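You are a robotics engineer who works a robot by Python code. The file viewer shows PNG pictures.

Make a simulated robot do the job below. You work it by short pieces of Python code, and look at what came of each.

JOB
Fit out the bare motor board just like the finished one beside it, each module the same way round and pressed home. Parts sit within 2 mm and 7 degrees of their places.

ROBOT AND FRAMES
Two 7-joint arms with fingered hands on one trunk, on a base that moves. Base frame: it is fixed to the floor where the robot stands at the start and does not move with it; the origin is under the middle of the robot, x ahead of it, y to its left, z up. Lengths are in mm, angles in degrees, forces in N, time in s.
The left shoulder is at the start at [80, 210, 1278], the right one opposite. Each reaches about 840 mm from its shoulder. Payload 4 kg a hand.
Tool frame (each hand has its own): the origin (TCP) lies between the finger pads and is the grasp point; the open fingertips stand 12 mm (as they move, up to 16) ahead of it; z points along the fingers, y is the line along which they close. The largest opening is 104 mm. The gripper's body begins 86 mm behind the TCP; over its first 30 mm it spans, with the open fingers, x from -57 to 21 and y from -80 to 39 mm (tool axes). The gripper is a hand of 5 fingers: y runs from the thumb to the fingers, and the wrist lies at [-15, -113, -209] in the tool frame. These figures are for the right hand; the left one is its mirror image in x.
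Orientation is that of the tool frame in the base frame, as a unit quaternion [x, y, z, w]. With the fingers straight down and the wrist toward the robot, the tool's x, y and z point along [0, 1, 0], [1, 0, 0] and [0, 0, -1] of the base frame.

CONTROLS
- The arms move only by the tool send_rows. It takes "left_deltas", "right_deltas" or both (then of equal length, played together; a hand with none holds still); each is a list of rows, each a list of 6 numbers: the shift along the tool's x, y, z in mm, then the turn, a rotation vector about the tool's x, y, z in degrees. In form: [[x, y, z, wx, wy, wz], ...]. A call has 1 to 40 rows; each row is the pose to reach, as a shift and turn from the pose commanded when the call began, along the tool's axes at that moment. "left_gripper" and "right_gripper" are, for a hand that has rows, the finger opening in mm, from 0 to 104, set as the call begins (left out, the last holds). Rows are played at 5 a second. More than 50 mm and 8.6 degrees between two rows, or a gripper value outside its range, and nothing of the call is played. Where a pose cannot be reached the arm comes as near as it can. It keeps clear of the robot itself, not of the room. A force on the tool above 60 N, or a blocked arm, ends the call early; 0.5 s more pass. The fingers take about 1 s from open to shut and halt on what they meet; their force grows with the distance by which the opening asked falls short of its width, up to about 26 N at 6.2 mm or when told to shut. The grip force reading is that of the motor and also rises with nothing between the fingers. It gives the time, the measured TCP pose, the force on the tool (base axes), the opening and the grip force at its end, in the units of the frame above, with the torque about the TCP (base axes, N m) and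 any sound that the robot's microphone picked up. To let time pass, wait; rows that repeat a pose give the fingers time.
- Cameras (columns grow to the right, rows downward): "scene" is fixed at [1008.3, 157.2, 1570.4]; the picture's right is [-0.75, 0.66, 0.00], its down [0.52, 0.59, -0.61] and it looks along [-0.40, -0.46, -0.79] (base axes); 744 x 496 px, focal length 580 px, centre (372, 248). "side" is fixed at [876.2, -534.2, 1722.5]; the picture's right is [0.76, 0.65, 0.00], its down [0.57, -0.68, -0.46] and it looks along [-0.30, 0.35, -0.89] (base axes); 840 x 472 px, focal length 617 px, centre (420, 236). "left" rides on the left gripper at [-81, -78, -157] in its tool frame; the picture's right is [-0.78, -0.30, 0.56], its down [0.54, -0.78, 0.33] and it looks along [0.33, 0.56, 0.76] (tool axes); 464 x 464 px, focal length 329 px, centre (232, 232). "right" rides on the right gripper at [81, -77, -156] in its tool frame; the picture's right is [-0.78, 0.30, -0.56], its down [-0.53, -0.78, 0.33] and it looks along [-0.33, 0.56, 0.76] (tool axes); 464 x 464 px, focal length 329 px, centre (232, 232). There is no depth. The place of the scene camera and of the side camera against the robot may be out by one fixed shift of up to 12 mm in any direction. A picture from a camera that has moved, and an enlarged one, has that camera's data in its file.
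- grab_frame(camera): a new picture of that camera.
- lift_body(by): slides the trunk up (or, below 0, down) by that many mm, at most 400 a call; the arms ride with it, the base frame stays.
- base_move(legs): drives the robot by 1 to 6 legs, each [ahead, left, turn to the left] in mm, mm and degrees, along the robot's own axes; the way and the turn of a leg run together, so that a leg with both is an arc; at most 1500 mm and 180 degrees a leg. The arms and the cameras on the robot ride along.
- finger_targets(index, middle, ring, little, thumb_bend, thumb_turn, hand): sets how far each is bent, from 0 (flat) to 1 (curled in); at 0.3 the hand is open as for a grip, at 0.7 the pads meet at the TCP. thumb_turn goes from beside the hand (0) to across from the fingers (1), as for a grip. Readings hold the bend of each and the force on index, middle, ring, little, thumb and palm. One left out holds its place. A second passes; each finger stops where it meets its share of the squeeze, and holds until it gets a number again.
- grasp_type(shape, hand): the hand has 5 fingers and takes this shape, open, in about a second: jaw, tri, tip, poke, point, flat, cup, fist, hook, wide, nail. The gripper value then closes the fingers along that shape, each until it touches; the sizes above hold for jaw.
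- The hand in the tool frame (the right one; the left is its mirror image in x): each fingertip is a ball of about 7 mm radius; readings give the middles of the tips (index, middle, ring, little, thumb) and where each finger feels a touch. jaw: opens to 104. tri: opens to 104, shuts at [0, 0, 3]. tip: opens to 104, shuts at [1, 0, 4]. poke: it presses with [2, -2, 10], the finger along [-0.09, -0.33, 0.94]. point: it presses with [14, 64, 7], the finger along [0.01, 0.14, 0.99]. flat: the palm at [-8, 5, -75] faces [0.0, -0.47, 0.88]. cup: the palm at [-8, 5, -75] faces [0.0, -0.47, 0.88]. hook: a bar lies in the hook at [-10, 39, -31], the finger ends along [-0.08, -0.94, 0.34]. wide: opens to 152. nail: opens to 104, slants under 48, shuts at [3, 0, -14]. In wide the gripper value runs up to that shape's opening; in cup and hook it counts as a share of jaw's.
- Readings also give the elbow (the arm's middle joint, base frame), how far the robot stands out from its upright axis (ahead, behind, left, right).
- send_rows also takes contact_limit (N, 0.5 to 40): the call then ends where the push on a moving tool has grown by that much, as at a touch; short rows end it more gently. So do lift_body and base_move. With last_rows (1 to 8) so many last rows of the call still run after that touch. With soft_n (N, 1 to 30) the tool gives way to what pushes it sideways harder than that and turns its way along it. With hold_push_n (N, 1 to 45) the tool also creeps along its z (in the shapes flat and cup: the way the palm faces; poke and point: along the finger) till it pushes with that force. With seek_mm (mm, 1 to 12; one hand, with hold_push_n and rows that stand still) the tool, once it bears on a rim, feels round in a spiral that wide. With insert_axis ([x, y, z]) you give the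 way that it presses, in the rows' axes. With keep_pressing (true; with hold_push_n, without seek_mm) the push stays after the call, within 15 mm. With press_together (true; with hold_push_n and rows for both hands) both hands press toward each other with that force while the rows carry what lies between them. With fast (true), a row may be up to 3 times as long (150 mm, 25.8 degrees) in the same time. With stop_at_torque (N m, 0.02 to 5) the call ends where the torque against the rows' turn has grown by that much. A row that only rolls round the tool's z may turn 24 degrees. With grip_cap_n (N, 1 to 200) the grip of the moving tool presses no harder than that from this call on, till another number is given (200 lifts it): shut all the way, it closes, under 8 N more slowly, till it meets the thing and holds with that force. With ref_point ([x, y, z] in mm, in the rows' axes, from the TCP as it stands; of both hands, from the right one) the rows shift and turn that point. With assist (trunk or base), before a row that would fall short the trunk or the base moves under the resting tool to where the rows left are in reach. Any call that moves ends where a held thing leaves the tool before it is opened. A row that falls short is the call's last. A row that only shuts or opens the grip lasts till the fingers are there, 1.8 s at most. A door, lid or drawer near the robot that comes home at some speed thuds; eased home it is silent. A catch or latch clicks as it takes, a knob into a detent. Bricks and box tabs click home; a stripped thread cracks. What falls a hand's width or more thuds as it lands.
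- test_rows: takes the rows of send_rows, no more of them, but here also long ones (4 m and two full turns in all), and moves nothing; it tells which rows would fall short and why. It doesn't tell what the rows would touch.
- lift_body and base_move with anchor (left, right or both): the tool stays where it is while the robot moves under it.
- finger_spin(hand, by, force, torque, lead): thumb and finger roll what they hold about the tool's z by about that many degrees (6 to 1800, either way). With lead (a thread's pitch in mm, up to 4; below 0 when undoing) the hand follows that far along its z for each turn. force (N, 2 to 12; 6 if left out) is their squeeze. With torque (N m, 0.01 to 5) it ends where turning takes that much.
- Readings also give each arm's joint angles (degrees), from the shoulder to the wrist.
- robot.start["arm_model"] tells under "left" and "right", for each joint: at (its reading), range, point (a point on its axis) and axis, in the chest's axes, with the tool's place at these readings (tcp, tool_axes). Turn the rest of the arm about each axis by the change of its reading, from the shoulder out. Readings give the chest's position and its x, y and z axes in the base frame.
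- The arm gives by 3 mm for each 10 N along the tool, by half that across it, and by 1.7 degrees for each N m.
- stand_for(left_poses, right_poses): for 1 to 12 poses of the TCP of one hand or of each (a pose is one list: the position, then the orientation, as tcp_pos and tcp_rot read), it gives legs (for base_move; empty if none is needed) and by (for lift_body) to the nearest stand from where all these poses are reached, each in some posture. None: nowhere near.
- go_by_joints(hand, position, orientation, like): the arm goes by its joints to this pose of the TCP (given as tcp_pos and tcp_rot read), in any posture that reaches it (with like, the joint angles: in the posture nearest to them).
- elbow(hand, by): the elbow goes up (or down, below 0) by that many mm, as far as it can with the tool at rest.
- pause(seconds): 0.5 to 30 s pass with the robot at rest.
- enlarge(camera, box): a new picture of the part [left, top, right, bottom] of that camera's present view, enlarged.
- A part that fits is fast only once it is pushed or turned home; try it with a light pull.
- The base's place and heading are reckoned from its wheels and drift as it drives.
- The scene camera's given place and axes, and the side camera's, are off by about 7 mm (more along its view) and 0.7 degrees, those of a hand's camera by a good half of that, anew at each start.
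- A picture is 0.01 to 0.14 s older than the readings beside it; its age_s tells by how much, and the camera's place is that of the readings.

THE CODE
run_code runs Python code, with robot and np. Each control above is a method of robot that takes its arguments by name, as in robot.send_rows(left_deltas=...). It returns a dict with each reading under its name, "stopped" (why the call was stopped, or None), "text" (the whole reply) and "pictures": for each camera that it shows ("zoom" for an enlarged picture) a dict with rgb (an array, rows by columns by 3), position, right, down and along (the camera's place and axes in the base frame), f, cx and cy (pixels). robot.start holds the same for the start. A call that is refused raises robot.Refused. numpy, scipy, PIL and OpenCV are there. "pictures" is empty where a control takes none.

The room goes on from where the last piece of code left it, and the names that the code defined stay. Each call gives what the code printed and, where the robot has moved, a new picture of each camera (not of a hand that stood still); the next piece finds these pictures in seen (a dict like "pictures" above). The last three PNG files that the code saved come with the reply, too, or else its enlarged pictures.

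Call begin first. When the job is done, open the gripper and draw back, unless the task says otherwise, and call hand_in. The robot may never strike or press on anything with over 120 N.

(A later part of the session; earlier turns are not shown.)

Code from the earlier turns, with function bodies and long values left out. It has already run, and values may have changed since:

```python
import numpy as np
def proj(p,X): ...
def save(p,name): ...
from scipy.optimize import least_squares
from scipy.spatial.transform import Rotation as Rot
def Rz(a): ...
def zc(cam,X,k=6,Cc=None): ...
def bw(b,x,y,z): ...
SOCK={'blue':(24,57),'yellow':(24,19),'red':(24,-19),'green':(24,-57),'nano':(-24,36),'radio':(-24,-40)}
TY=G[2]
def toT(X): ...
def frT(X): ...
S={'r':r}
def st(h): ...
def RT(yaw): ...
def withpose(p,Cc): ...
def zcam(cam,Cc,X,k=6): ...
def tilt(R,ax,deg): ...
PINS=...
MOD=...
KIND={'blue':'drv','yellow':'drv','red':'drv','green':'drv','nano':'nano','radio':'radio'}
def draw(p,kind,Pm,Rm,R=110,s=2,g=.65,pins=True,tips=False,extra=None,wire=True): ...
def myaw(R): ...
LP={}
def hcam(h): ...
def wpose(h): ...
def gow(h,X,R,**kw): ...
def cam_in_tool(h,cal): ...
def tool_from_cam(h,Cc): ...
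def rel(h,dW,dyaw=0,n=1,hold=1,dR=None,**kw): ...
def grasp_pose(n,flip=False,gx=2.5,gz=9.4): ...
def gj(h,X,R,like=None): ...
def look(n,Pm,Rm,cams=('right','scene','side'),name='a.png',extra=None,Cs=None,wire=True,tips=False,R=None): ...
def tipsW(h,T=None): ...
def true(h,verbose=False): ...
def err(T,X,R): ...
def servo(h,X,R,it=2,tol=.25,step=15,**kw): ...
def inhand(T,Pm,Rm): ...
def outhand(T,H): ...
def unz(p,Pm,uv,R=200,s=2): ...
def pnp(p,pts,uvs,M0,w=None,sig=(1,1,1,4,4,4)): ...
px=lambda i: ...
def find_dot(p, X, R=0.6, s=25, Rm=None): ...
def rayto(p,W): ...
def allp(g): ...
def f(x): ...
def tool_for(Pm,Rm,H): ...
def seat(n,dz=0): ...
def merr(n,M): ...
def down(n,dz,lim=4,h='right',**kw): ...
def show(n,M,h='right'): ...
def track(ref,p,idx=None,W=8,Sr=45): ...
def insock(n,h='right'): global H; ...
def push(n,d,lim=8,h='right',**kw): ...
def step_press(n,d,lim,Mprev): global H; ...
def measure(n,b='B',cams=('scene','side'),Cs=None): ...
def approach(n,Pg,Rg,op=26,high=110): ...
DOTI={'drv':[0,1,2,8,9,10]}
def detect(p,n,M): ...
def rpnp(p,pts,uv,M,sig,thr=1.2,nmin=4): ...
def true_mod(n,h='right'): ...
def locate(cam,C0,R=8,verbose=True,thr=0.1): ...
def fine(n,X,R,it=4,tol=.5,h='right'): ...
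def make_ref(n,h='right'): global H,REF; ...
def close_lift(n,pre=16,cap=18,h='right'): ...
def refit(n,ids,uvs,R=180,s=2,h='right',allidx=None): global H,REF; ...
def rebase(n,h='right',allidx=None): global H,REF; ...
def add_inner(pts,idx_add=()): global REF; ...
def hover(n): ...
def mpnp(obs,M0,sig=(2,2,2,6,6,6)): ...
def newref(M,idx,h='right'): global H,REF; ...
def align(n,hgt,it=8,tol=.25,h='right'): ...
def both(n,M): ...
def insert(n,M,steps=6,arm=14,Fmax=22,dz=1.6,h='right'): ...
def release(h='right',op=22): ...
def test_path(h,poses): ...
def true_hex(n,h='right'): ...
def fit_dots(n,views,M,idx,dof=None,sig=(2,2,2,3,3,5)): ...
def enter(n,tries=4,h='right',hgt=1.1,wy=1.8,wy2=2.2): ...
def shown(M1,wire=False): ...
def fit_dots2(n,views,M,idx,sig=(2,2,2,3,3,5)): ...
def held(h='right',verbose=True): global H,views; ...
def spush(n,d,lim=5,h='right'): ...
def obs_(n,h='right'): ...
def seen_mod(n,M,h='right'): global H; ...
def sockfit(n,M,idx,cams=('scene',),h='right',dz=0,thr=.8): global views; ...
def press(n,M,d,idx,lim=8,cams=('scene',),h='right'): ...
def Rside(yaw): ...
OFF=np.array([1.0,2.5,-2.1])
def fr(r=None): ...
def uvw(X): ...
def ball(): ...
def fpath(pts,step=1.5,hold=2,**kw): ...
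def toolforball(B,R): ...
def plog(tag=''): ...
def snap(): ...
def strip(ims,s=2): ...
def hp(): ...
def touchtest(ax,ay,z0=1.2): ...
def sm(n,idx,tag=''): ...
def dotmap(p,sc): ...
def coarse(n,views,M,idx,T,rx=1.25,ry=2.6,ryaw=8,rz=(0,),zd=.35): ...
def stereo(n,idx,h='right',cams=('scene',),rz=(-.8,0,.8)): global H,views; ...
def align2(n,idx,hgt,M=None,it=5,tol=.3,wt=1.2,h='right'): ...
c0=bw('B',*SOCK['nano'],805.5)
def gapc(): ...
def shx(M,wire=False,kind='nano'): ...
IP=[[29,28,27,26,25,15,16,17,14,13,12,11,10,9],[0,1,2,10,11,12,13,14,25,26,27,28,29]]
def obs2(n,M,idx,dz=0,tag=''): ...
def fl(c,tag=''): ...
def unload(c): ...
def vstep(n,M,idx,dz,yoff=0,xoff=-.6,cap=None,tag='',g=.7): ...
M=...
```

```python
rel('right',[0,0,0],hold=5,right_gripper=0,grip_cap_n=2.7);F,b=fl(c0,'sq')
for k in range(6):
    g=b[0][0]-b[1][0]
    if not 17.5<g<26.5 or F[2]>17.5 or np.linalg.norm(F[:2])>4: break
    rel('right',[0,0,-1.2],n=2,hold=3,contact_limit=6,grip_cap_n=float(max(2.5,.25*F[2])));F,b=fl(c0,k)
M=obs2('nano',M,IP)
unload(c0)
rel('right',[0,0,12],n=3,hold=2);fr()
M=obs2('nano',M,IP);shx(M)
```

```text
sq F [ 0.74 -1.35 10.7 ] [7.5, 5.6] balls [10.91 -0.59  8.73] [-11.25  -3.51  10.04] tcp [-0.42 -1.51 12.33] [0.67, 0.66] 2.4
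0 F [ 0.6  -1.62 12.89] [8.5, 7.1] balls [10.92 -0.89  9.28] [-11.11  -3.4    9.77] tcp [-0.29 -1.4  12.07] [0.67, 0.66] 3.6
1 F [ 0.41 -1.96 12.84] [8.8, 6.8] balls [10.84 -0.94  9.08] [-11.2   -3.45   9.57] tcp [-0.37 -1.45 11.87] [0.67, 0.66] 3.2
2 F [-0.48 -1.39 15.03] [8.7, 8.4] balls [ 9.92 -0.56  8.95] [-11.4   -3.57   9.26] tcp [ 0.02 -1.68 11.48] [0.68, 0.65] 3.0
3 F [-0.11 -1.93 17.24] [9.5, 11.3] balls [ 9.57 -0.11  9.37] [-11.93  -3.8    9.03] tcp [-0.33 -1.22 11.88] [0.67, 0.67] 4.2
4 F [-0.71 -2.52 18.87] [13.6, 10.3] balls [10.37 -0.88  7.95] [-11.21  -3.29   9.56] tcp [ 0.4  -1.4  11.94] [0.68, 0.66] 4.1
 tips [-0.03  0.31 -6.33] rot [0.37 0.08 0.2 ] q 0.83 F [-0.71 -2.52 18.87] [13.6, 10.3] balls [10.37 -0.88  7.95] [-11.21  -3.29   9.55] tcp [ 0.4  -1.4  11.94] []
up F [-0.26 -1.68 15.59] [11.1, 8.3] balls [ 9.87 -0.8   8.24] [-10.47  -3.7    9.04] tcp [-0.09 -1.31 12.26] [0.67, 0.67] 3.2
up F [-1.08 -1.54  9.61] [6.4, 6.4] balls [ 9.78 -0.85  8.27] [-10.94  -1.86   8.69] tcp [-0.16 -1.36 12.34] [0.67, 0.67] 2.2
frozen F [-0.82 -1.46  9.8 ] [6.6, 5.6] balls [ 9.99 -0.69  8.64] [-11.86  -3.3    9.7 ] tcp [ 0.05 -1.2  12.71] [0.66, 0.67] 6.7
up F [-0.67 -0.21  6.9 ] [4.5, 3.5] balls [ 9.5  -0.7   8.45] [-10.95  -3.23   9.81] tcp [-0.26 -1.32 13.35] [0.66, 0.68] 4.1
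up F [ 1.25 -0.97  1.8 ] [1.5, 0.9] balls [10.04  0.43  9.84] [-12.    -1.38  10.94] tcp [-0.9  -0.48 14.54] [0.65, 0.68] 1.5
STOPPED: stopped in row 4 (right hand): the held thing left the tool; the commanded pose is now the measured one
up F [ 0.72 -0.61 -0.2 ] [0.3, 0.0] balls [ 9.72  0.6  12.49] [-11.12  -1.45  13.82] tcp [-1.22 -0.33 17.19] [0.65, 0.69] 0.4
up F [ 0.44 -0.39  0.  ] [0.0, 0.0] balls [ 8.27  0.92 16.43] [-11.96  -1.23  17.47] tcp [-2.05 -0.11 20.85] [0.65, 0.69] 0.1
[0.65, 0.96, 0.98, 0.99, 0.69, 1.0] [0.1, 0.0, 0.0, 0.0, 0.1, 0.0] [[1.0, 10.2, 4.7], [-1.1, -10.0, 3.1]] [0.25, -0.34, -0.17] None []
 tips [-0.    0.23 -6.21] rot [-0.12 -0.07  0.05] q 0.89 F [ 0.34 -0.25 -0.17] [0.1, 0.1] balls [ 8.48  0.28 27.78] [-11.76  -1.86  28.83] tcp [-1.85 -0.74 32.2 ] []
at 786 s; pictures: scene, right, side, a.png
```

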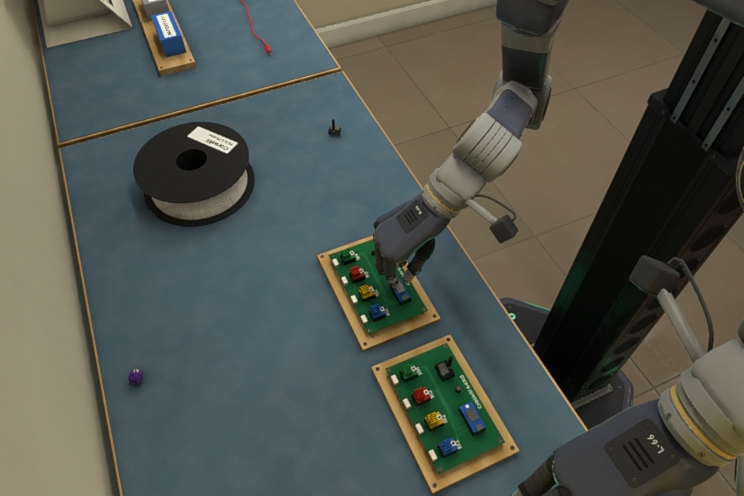

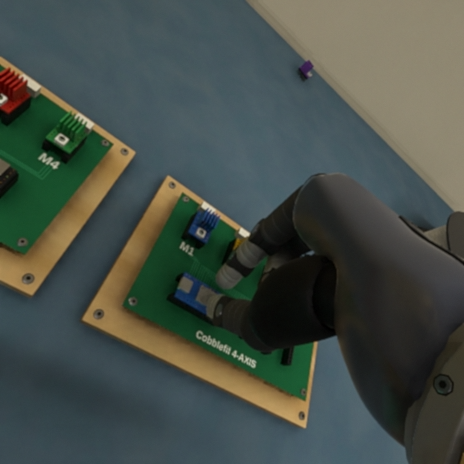

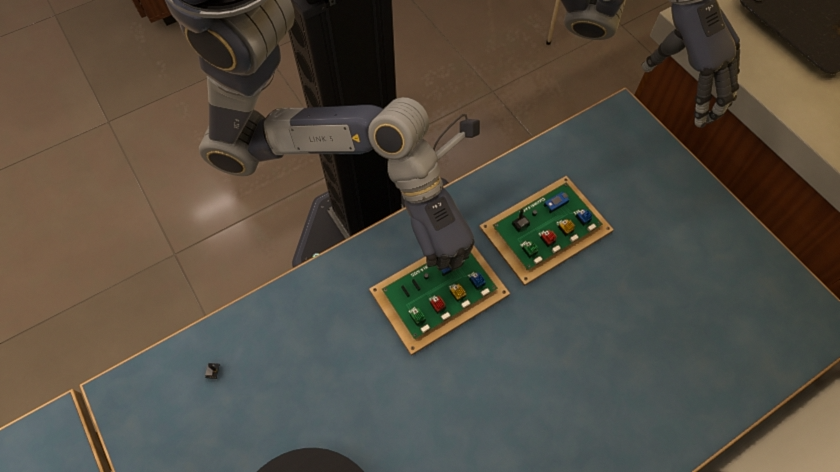

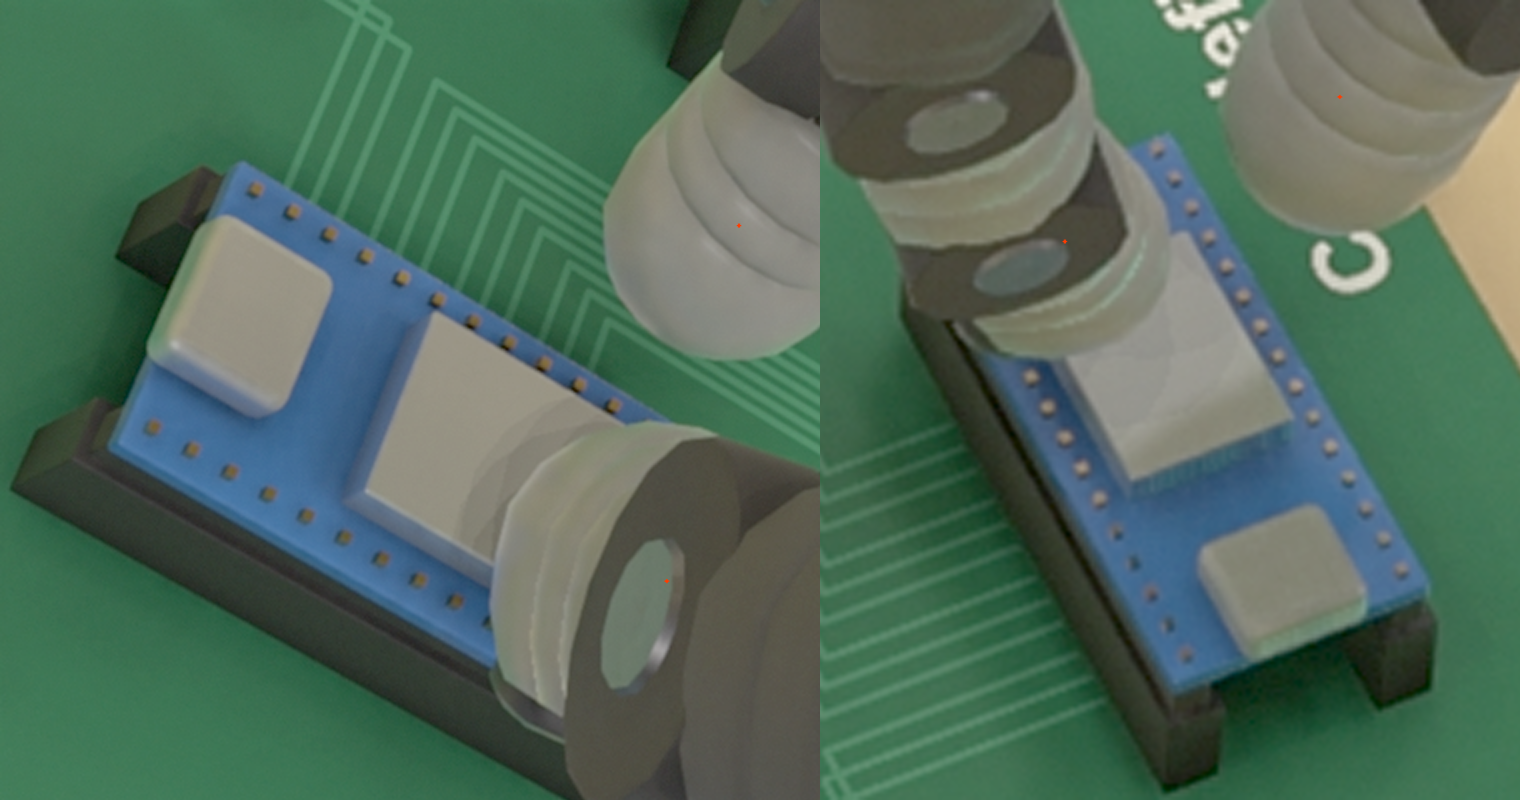

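```python
rel('right',[0,0,70],n=2,hold=0)
gow('right',frT([760,-200,960]),RT(-10),right_gripper=30,grip_cap_n=6);st('right')
Ma,qa=measure('nano','B');Mb_,qb=measure('nano','F')
Mr=LP['radio'];MFr=(bw('F',*SOCK['radio'],809.6),Rz(TY))
top=np.hstack([draw(v,'nano',*Ma,R=100,s=2,wire=False) for v in qa]+[draw(v,'nano',*Mb_,R=100,s=2,wire=False) for v in qb])
vr=[zc(c,Mr[0]+[0,0,8]) for c in ('scene','side')];vf=[zc(c,MFr[0]+[0,0,8]) for c in ('scene','side')]
bot=np.hstack([draw(v,'radio',*Mr,R=100,s=2,g=.5) for v in vr]+[draw(v,'radio',*MFr,R=100,s=2,g=.5) for v in vf])
save(np.vstack([top,bot]),'a.png');print(MOD['radio'],PINS['radio'])
```

```text
right T [ 759.48 -199.85  962.7 ] yaw -9.9 z [   0.    0. -100.] F [0.1, 0.4, 0.4] w 27.7 0.0 q [1.4, 17.5, 14.1, 127.6, -0.5, -107.6, -6.5] elb [ 495.71 -137.62  919.3 ] chest z 1209.0
B nano: edges d [ 0.05  0.19 -0.23] rot [ 1.05  1.95 -0.22]
F nano: edges d [0.02 0.02 0.14] rot [ 0.49  1.96 -0.21]
[((-8.9, -11.5, 0), (8.9, -11.5, 0)), ((8.9, -11.5, 0), (8.9, 11.5, 0)), ((8.9, 11.5, 0), (-8.9, 11.5, 0)), ((-8.9, 11.5, 0), (-8.9, -11.5, 0)), ((-2, -8, 2.5), (8, -8, 2.5)), ((8, -8, 2.5), (8, 8, 2.5)), ((8, 8, 2.5), (-2, 8, 2.5)), ((-2, 8, 2.5), (-2, -8, 2.5)), ((np.float64(-2.3), np.float64(0.0), 27), (np.float64(-2.6617314097820155), np.float64(1.3499999999999999), 27)), ((np.float64(-2.6617314097820155), np.float64(1.3499999999999999), 27), (np.float64(-3.6499999999999995), np.float64(2.3382685902179845), 27)), ((np.float64(-3.6499999999999995), np.float64(2.3382685902179845), 27), (np.float64(-5.0), np.float64(2.7), 27)), ((np.float64(-5.0), np.float64(2.7), 27), (np.float64(-6.35), np.float64(2.3382685902179845), 27)), ((np.float64(-6.35), np.float64(2.3382685902179845), 27), (np.float64(-7.338268590217984), np.float64(1.350000000000001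), 27)), ((np.float64(-7.338268590217984), np.float64(1.350000000000001), 27), (np.float64(-7.7), np.float64(3.3065463576978537e-16), 27)), ((np.float64(-7.7), np.float64(3.3065463576978537e-16), 27), (np.float64(-7.338268590217985), np.float64(-1.3499999999999994), 27)), ((np.float64(-7.338268590217985), np.float64(-1.3499999999999994), 27), (np.float64(-6.350000000000001), np.float64(-2.3382685902179836), 27)), ((np.float64(-6.350000000000001), np.float64(-2.3382685902179836), 27), (np.float64(-5.000000000000001), np.float64(-2.7), 27)), ((np.float64(-5.000000000000001), np.float64(-2.7), 27), (np.float64(-3.6500000000000017), np.float64(-2.3382685902179854), 27)), ((np.float64(-3.6500000000000017), np.float64(-2.3382685902179854), 27), (np.float64(-2.6617314097820164), np.float64(-1.3500000000000012), 27)), ((np.float64(-2.6617314097820164), np.float64(-1.3500000000000012), 27), (np.float64(-2.3), np.float64(-6.613092715395707e-16), 27))] [(-7.62, -10.16), (-5.08, -10.16), (-2.54, -10.16), (0.0, -10.16), (2.54, -10.16), (5.08, -10.16), (7.62, -10.16), (-7.62, 10.16), (-5.08, 10.16), (-2.54, 10.16), (0.0, 10.16), (2.54, 10.16), (5.08, 10.16), (7.62, 10.16)]
at 789 s; pictures: scene, right, side, a.png
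```

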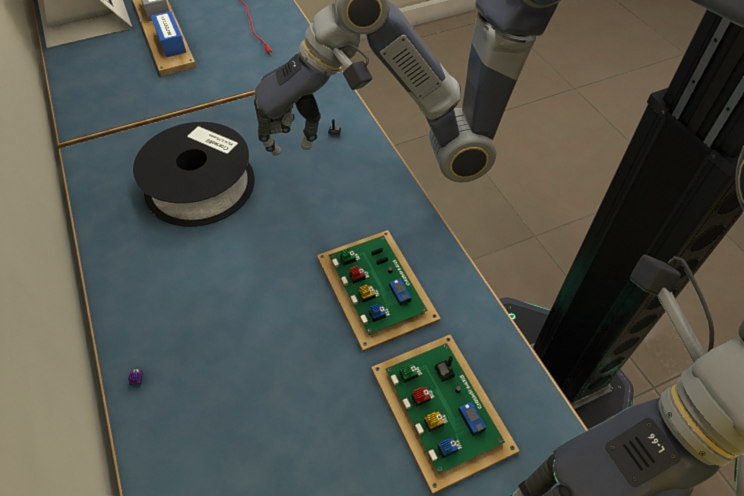

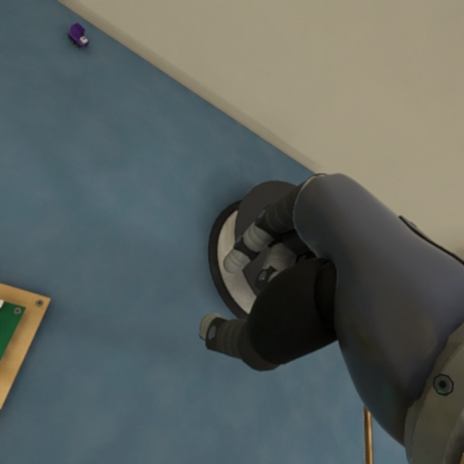

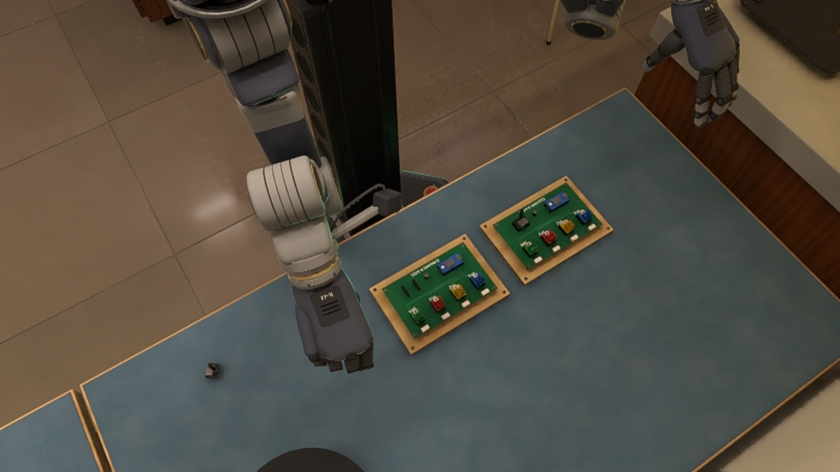

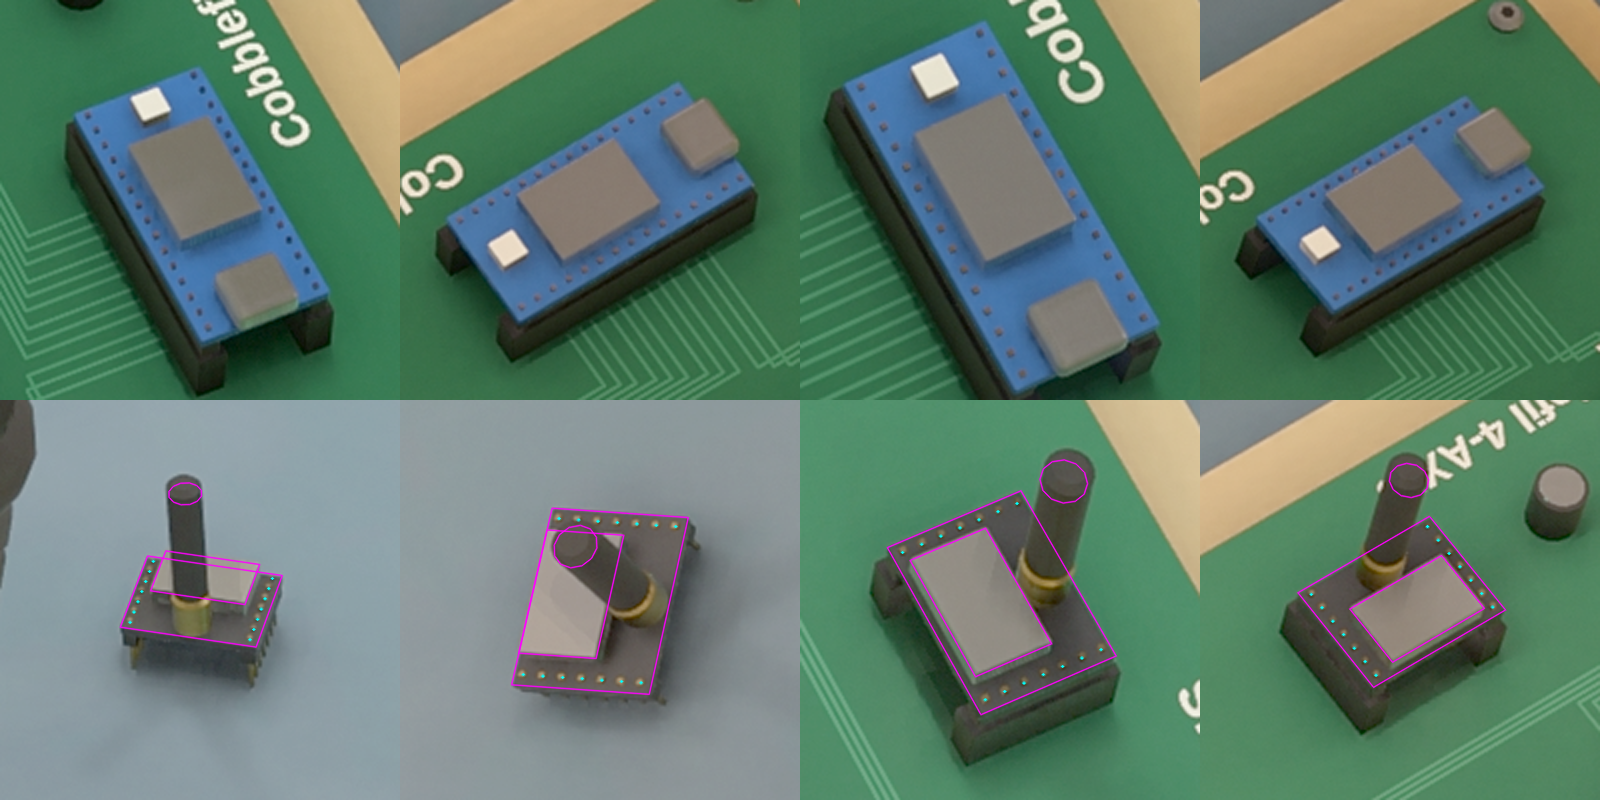

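```python
print(DOTI)
allr=list(range(14))
M1,q=fit_dots2('radio',vr,Mr,[allr,allr]);M1,q=fit_dots2('radio',vr,M1,[allr,allr],sig=(2,2,2,.3,.3,5));print(toT(M1[0]),myaw(M1[1])-TY,q,toT(Mr[0]))
M2,q=fit_dots2('radio',vf,MFr,[allr,allr]);print(toT(M2[0]-MFr[0]),toT(np.degrees(Rot.from_matrix(M2[1]@Rz(TY).T).as_rotvec())),q)
thr=myaw(M1[1])-TY
Rg=tilt(tilt(RT(thr+90),[1,0,0],-1.2),[0,1,0],3)
Rpl=tilt(tilt(RT(90),[1,0,0],-1.2),[0,1,0],3)
from scipy.spatial.transform import Rotation as Rot
pq=lambda X,R:list(map(float,np.r_[X-OFF,Rot.from_matrix(R).as_quat()]))
r=robot.stand_for(right_poses=[pq(M1[0]+[0,0,3],Rg),pq(M1[0]+[0,0,100],Rg),pq(bw('B',*SOCK['radio'],812),Rpl),pq(bw('B',*SOCK['radio'],890),Rpl)]);print(r['text'])
```

```text
{'drv': [0, 1, 2, 8, 9, 10], 'nano': [14, 13, 12, 11, 10, 29, 28, 27, 26, 25]}
[ 621.58 -389.95  787.01] -126.34887272225828 0.9464285714285714 [ 621.59 -389.92  786.8 ]
[-0.01 -0.04  0.19] [-0.2  -0.08 -0.09] 0.9464285714285714
legs: []
by: 0.0
at 789 s; pictures: scene, side
```

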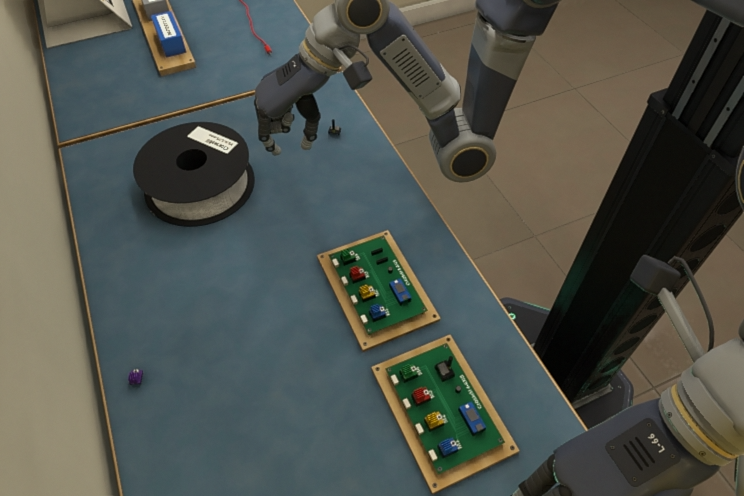

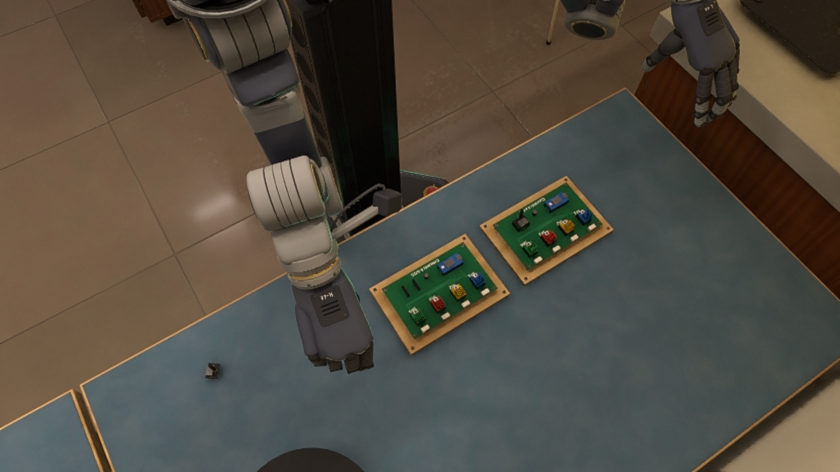

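```python
LP['radio']=Mr=(np.r_[M1[0][:2],786.9],Rz(TY+thr))
cR=bw('B',*SOCK['radio'],805.5)
t=test_path('right',[(Mr[0]+[0,0,130],-26.3),(Mr[0]+[0,0,3],-26.3),(Mr[0]+[0,0,100],-26.3),(frT([650,-230,890]),35),(cR+[0,0,85],100),(cR+[0,0,7],100)])
Pg=Mr[0]+[0,0,-1.0]-Rg@np.array([0.4+0.3,-1.2,3.2])
gow('right',Pg+[0,0,120],Rg,right_gripper=30);st('right')
gow('right',Pg+[0,0,32],Rg,contact_limit=3);st('right');fr()
T=true('right');print(S['right_n'])
views=[zcam('right',S['right_cam'],Mr[0]),zc('scene',Mr[0]),zc('side',Mr[0])]
save(np.hstack([draw(views[0],'radio',*Mr,R=200,s=2,g=.5,extra=tipsW('right',T)),draw(views[1],'radio',*Mr,R=100,s=4,g=.5,extra=tipsW('right',T))]),'a.png')
```

```text
every row is in reach
right fingertips at the last pose, as now bent (base frame): [[631.0, -245.0, 811.0], [632.0, -272.0, 862.0], [647.0, -280.0, 871.0], [658.0, -284.0, 877.0], [619.0, -287.0, 812.0]]
right T [ 621.94 -395.76  912.9 ] yaw -36.6 z [  4.59   2.52 -99.86] F [0.7, -0.3, 0.3] w 27.7 0.0 q [29.4, 6.9, 39.7, 125.3, 17.8, -98.3, -24.8] elb [ 448.67 -142.65  908.3 ] chest z 1209.3
right T [ 622.78 -394.76  822.6 ] yaw -36.1 z [  4.87   3.49 -99.82] F [-0.9, 0.3, -0.6] w 27.7 0.0 q [27.0, -8.5, 36.7, 115.4, 23.9, -74.8, -23.9] elb [ 375.52 -105.22  916.4 ] chest z 1209.3
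[0.58, 0.93, 0.95, 0.96, 0.6, 1.0] [0.0, 0.0, 0.0, 0.0, 0.1, 0.1] [[0.0, 22.7, 4.2], [-0.5, -22.1, 3.4]] [-0.9, 0.3, -0.6] None []
  (by readings)
0
at 795 s; pictures: scene, right, side, a.png
```

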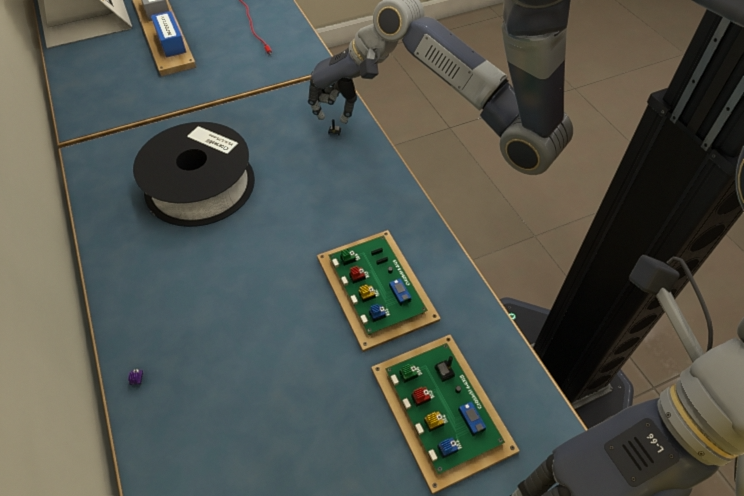

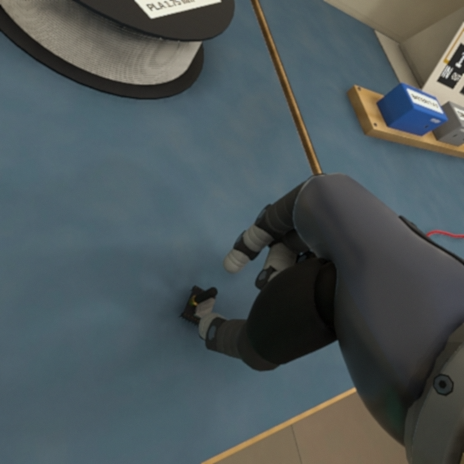

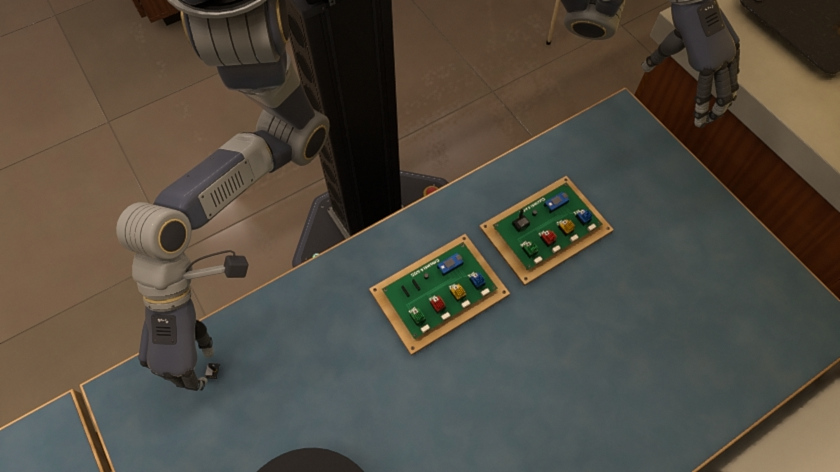

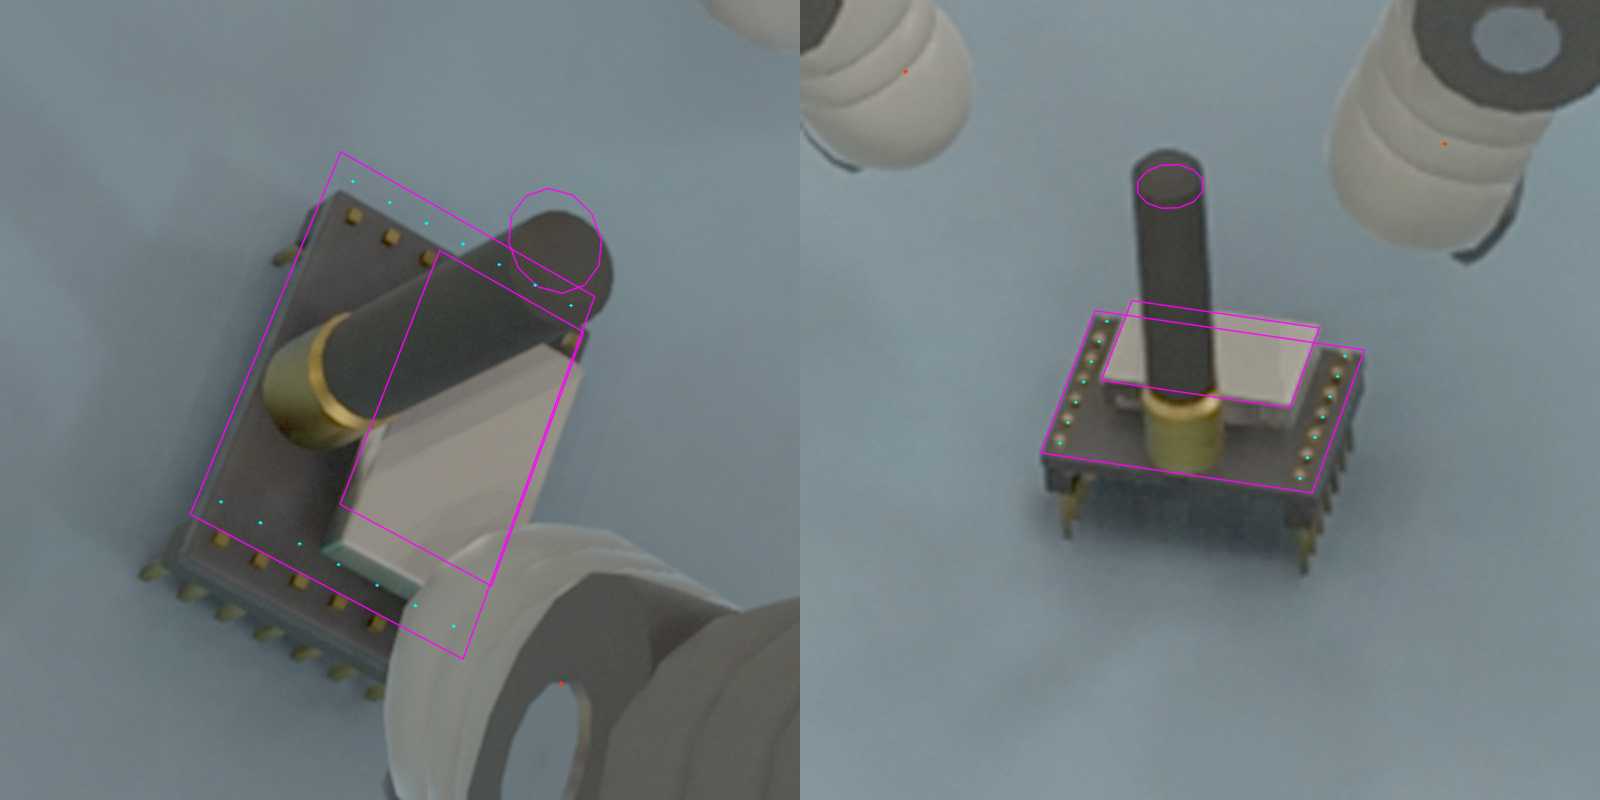

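```python
def true_rel(n,idx,h='right',show=False):
    global views
    C0=hcam(h);T=tool_from_cam(h,C0);M=LP[n];p=zcam(h,C0,M[0])
    Tw=(T[0],Rz(TY+yawT))   # search in the horizontal plane
    M1=coarse(n,[p],M,[idx],Tw,rx=3.6,ry=3.6,ryaw=0,zd=.6)
    for k in range(2):
        pts=np.array([(*PINS[KIND[n]][i],.6) for i in idx]);uv=np.array([proj(p,find_dot(p,find_dot(p,M1[0]+M1[1]@a))) for a in pts])
        def f(x): return np.r_[(proj(p,M[0]+x[:3]+pts@(Rz(x[3])@M[1]).T)-uv).ravel()/.3,x/[3,3,.7,.6]]
        s=least_squares(f,np.r_[M1[0]-M[0],0],loss='cauchy');x=s.x;M1=(M[0]+x[:3],Rz(x[3])@M[1])
    q=(abs(s.fun[:-4])<1.5).mean();print('  by module: shift',toT(x[:3]),'yaw %.2f q %.2f'%(x[3],q))
    T=(T[0]-x[:3],T[1]);Cc=dict(C0);Cc['position']=Cc['position']-x[:3];S[h+'_cam']=Cc;S[h+'_true']=T;S['q']=q
    views=[withpose(p,Cc)];return T
yawT=thr
RI=[0,1,2,3,4,7,8]
T=true_rel('radio',RI);d,w=err(T,Pg+[0,0,14],Rg);print(toT(d),w)
rel('right',[d[0],d[1],0],dR=w,n=2,hold=2)
T=true_rel('radio',RI);d,w=err(T,Pg+[0,0,12],Rg);print(toT(d),w)
rel('right',d,n=5,hold=2,contact_limit=2.5);fr()
T=true_rel('radio',RI);d,w=err(T,Pg,Rg);print(toT(d),w)
def shr(M,wire=True,cams=('scene','side')):
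    ex=tipsW('right',S['right_true']);vs=[views[0]]+[zc(c,M[0]) for c in cams]
    save(np.hstack([draw(vs[0],'radio',*M,R=200,s=2,g=.5,extra=ex,wire=wire)[50:750,100:700]]+[draw(v,'radio',*M,R=90,s=4,g=.5,extra=ex,wire=wire)[:700,60:660] for v in vs[1:]]),'a.png')
shr(Mr)
```

```text
by module: shift [-2.    0.39 -0.38] yaw -0.14 q 1.00
[ -1.18   1.25 -17.02] [-0.19  0.08 -0.23]
  by module: shift [-1.82  0.99 -0.04] yaw -0.17 q 0.86
[ -1.34  -0.66 -19.59] [ 0.21 -0.24  0.22]
[0.58, 0.93, 0.95, 0.96, 0.6, 1.0] [0.1, 0.0, 0.0, 0.1, 0.0, 0.0] [[0.0, 22.7, 4.2], [-0.5, -22.1, 3.4]] [-0.34, -0.77, -0.11] None []
  by module: shift [-1.28  1.24  0.38] yaw -0.14 q 0.79
[  0.13  -0.71 -12.16] [ 0.15 -0.25  0.26]
at 798 s; pictures: scene, right, side, a.png
```

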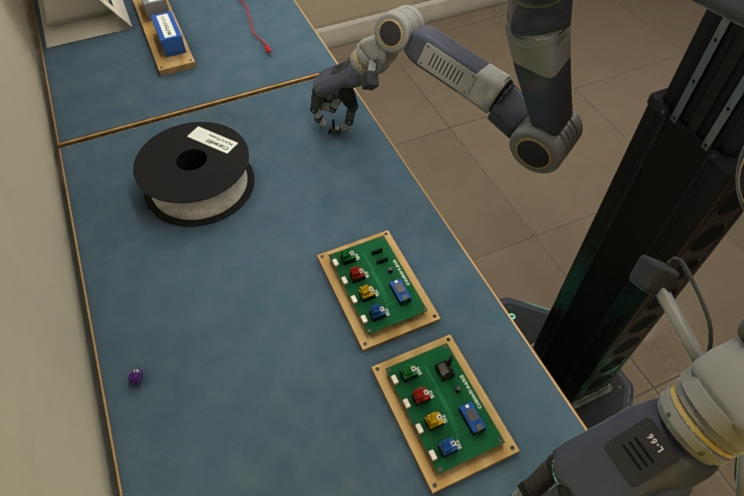

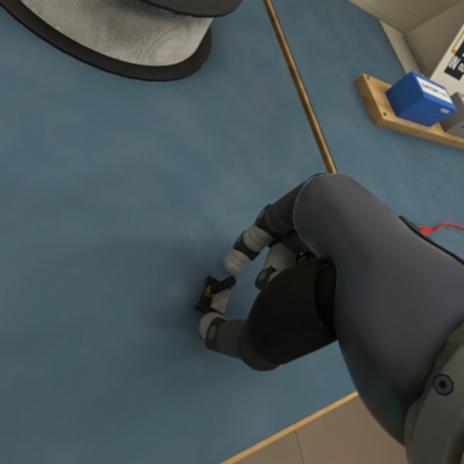

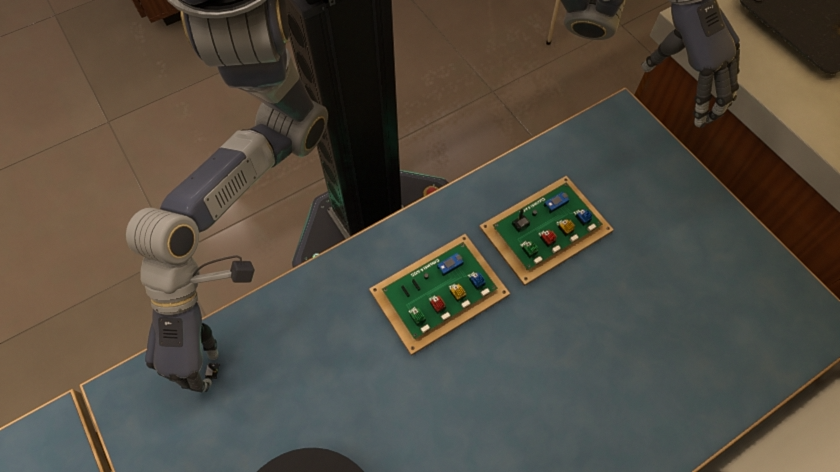

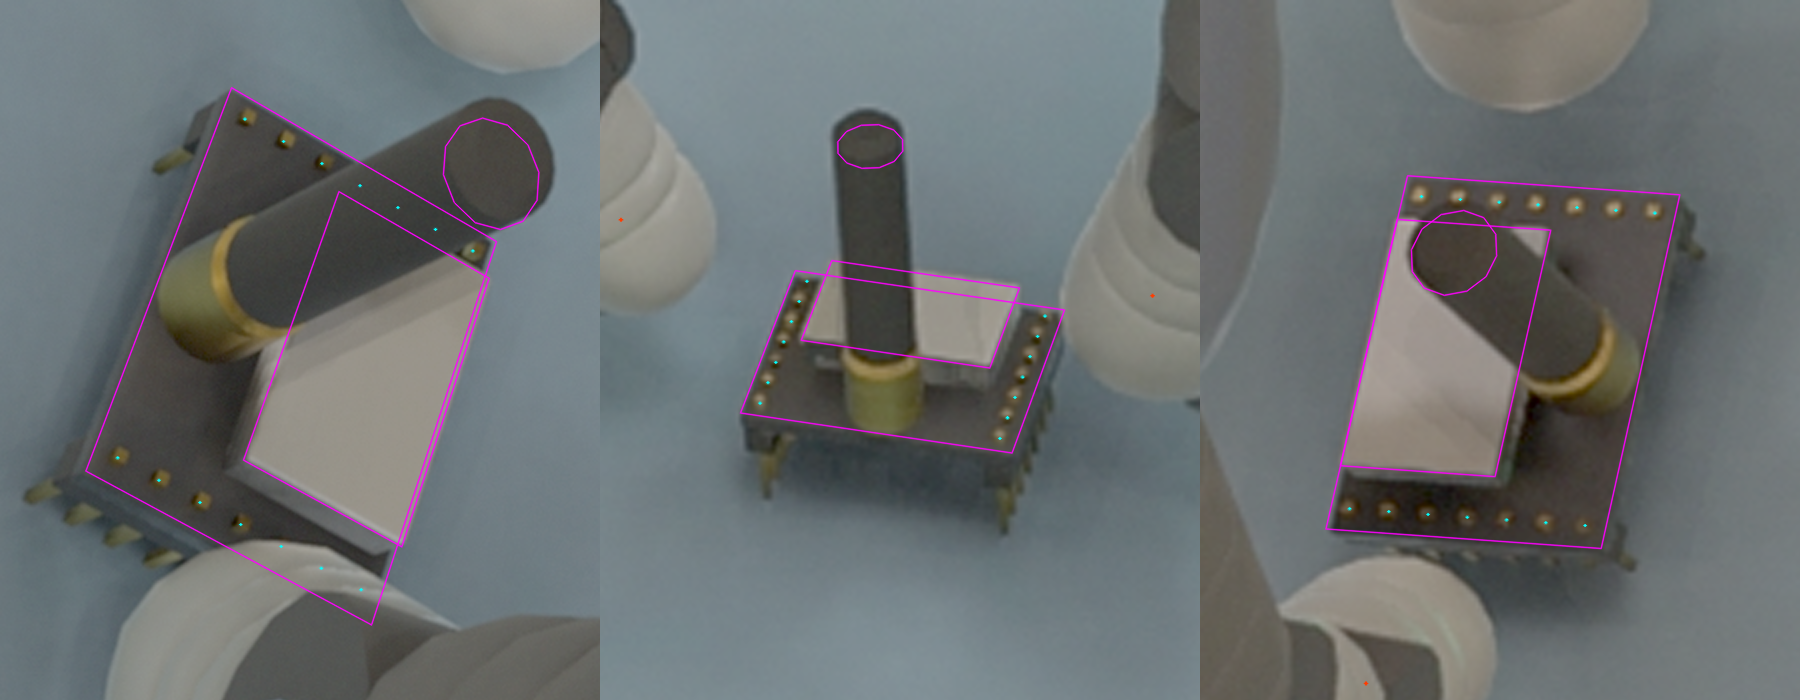

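```python
RI=[0,1,2,3,7,8,9]
rel('right',[d[0],d[1],-8.5],n=4,hold=2,contact_limit=2.5)
T=true_rel('radio',RI);print(toT(T[0]-Pg))
for k in range(8):
    e=Pg-T[0];lat=np.clip(e[:2]*.6,-.6,.6)*(np.linalg.norm(e[:2])>.4)
    rel('right',[lat[0],lat[1],-.7],hold=3);T=true_rel('radio',RI);r=S['r']
    print(toT(T[0]-Pg),[round((e-Mr[0])[2],2) for e in tipsW('right',T)],r['right_finger forces'][0::4],(r.get('right_touch') or [0]*5)[0::4],r['right_mean force'])
    if max(r['right_finger forces'])>.35 or T[0][2]<Pg[2]-1.5: break
print([Mr[1].T@(e-Mr[0]) for e in tipsW('right',T)])
shr(Mr)
```

```text
by module: shift [-1.3   0.55 -0.03] yaw -0.07 q 0.86
[-0.88  0.05  3.43]
  by module: shift [-1.29 -0.29 -0.23] yaw -0.04 q 0.93
[0.41 0.37 2.91] [np.float64(1.35), np.float64(1.23)] [0.0, 0.0] [0, 0] [0.13, -0.16, 0.06]
  by module: shift [-0.82  0.33  0.51] yaw -0.19 q 0.93
[ 0.04 -0.21  1.21] [np.float64(-0.32), np.float64(-0.5)] [0.0, 0.1] [0, 0] [0.09, -0.05, -0.09]
  by module: shift [-0.79  0.16  0.18] yaw -0.12 q 0.93
[-0.03 -0.05  1.45] [np.float64(-0.08), np.float64(-0.25)] [0.0, 0.0] [0, 0] [-0.13, 0.07, -0.29]
  by module: shift [-1.23  0.51 -1.25] yaw -0.18 q 0.93
[-0.16  0.41  0.88] [np.float64(-0.73), np.float64(-0.03)] [0.1, 1.7] [None, [3.8, -25.0, 12.1]] [0.08, -0.72, 1.92]
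[array([ 0.54, 23.54, -0.73]), array([  0.31, -21.38,  -0.03])]
at 803 s; pictures: scene, right, side, a.png
```

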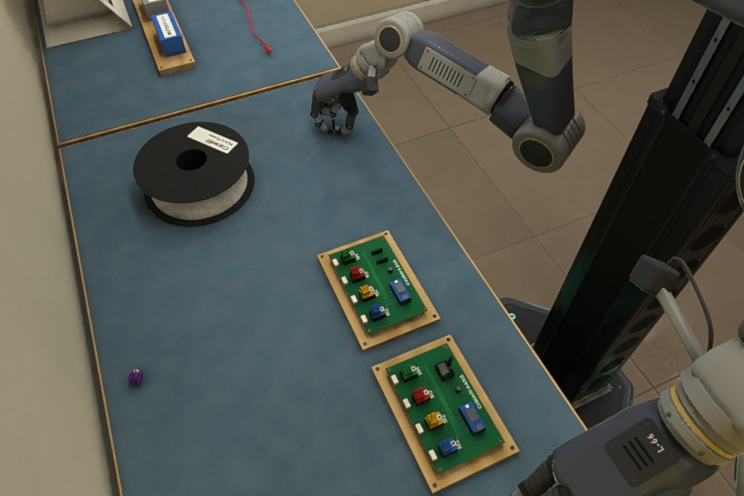

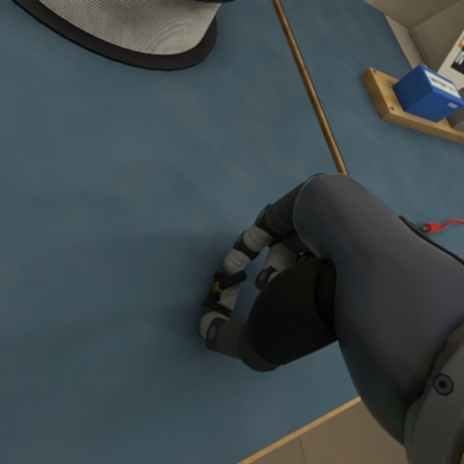

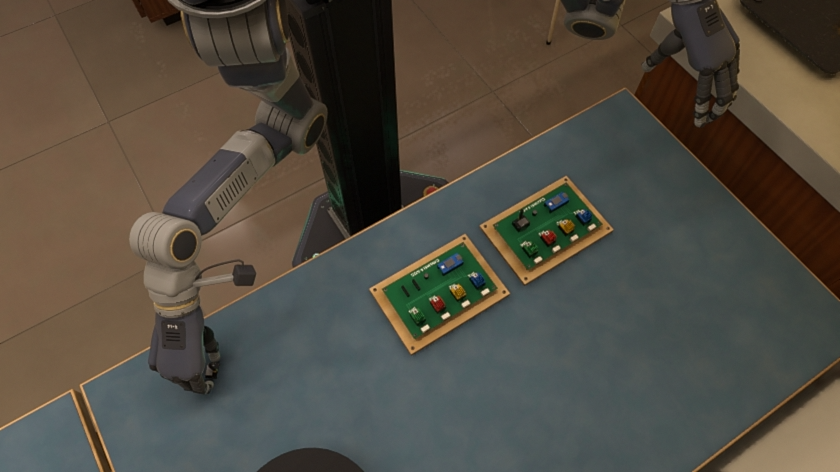

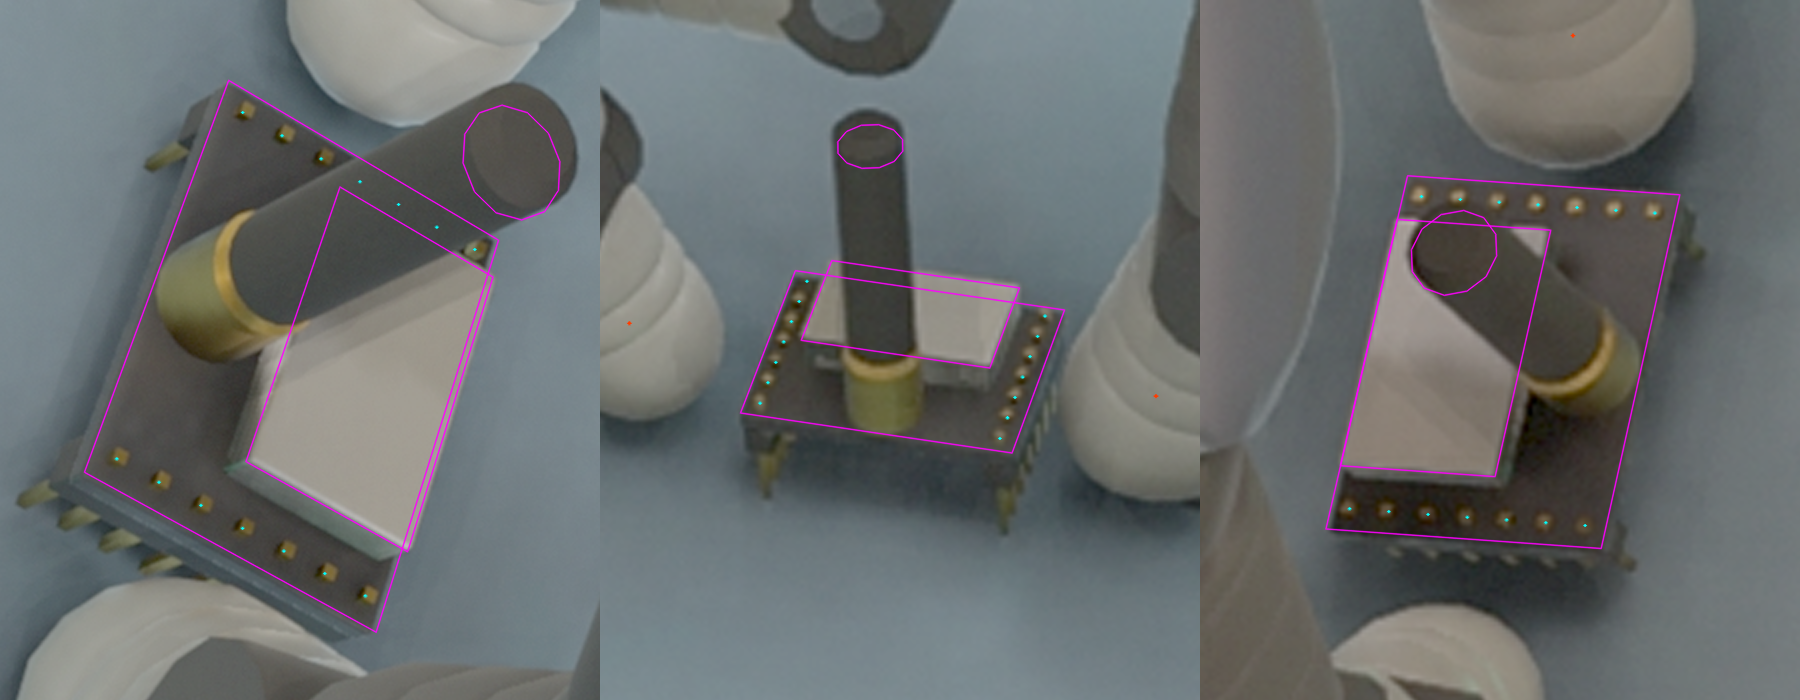

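```python
rel('right',[0,0,-.5],hold=3);fr()
r=rel('right',[0,0,0],hold=7,right_gripper=0,grip_cap_n=6);fr();print(r['right_width'],r['right_finger_force'])
def fixfit(M,idx=None,rz=(0,),rx=2.2):
    vs=[zc('side',M[0]),zc('scene',M[0])];idx=idx or [[0,1,5,6,7,8,12,13],[0,1,7,8]]
    M1=coarse('radio',vs,M,idx,(M[0],M[1]),rx=rx,ry=2.6,ryaw=6,rz=rz,zd=.6)
    for k in range(2): M1,q=fit_dots2('radio',vs,M1,idx,sig=(2,2,2,3,3,5))
    print('  fixed cams',toT(M1[0]-Mr[0]),Mr[1].T@np.degrees(Rot.from_matrix(M1[1]@Mr[1].T).as_rotvec()),q);return M1
M=fixfit(Mr)
C0=hcam('right');views=[zcam('right',C0,M[0])];shr(M)
```

```text
[0.58, 0.93, 0.95, 0.96, 0.59, 1.0] [0.0, 0.0, 0.0, 0.1, 3.4, 0.0] [[0.0, 22.7, 4.2], [-0.3, -23.4, 3.2]] [0.22, -1.0, 2.54] [None, None, None, None, [3.9, -26.9, 12.2]] []
[0.64, 1.0, 1.0, 1.0, 0.63, 1.0] [5.5, 0.0, 0.1, 0.0, 10.4, 0.0] [[0.0, 12.8, 4.3], [-0.1, -19.0, 4.5]] [-1.38, 1.91, 5.0] [[-0.2, 9.5, 4.0], None, None, None, [2.0, -19.0, 7.8]] []
13.0 5.7
  fixed cams [-2.19  1.81  0.06] [-0.99 -0.96  0.23] 0.8333333333333334
at 806 s; pictures: scene, right, side, a.png
```

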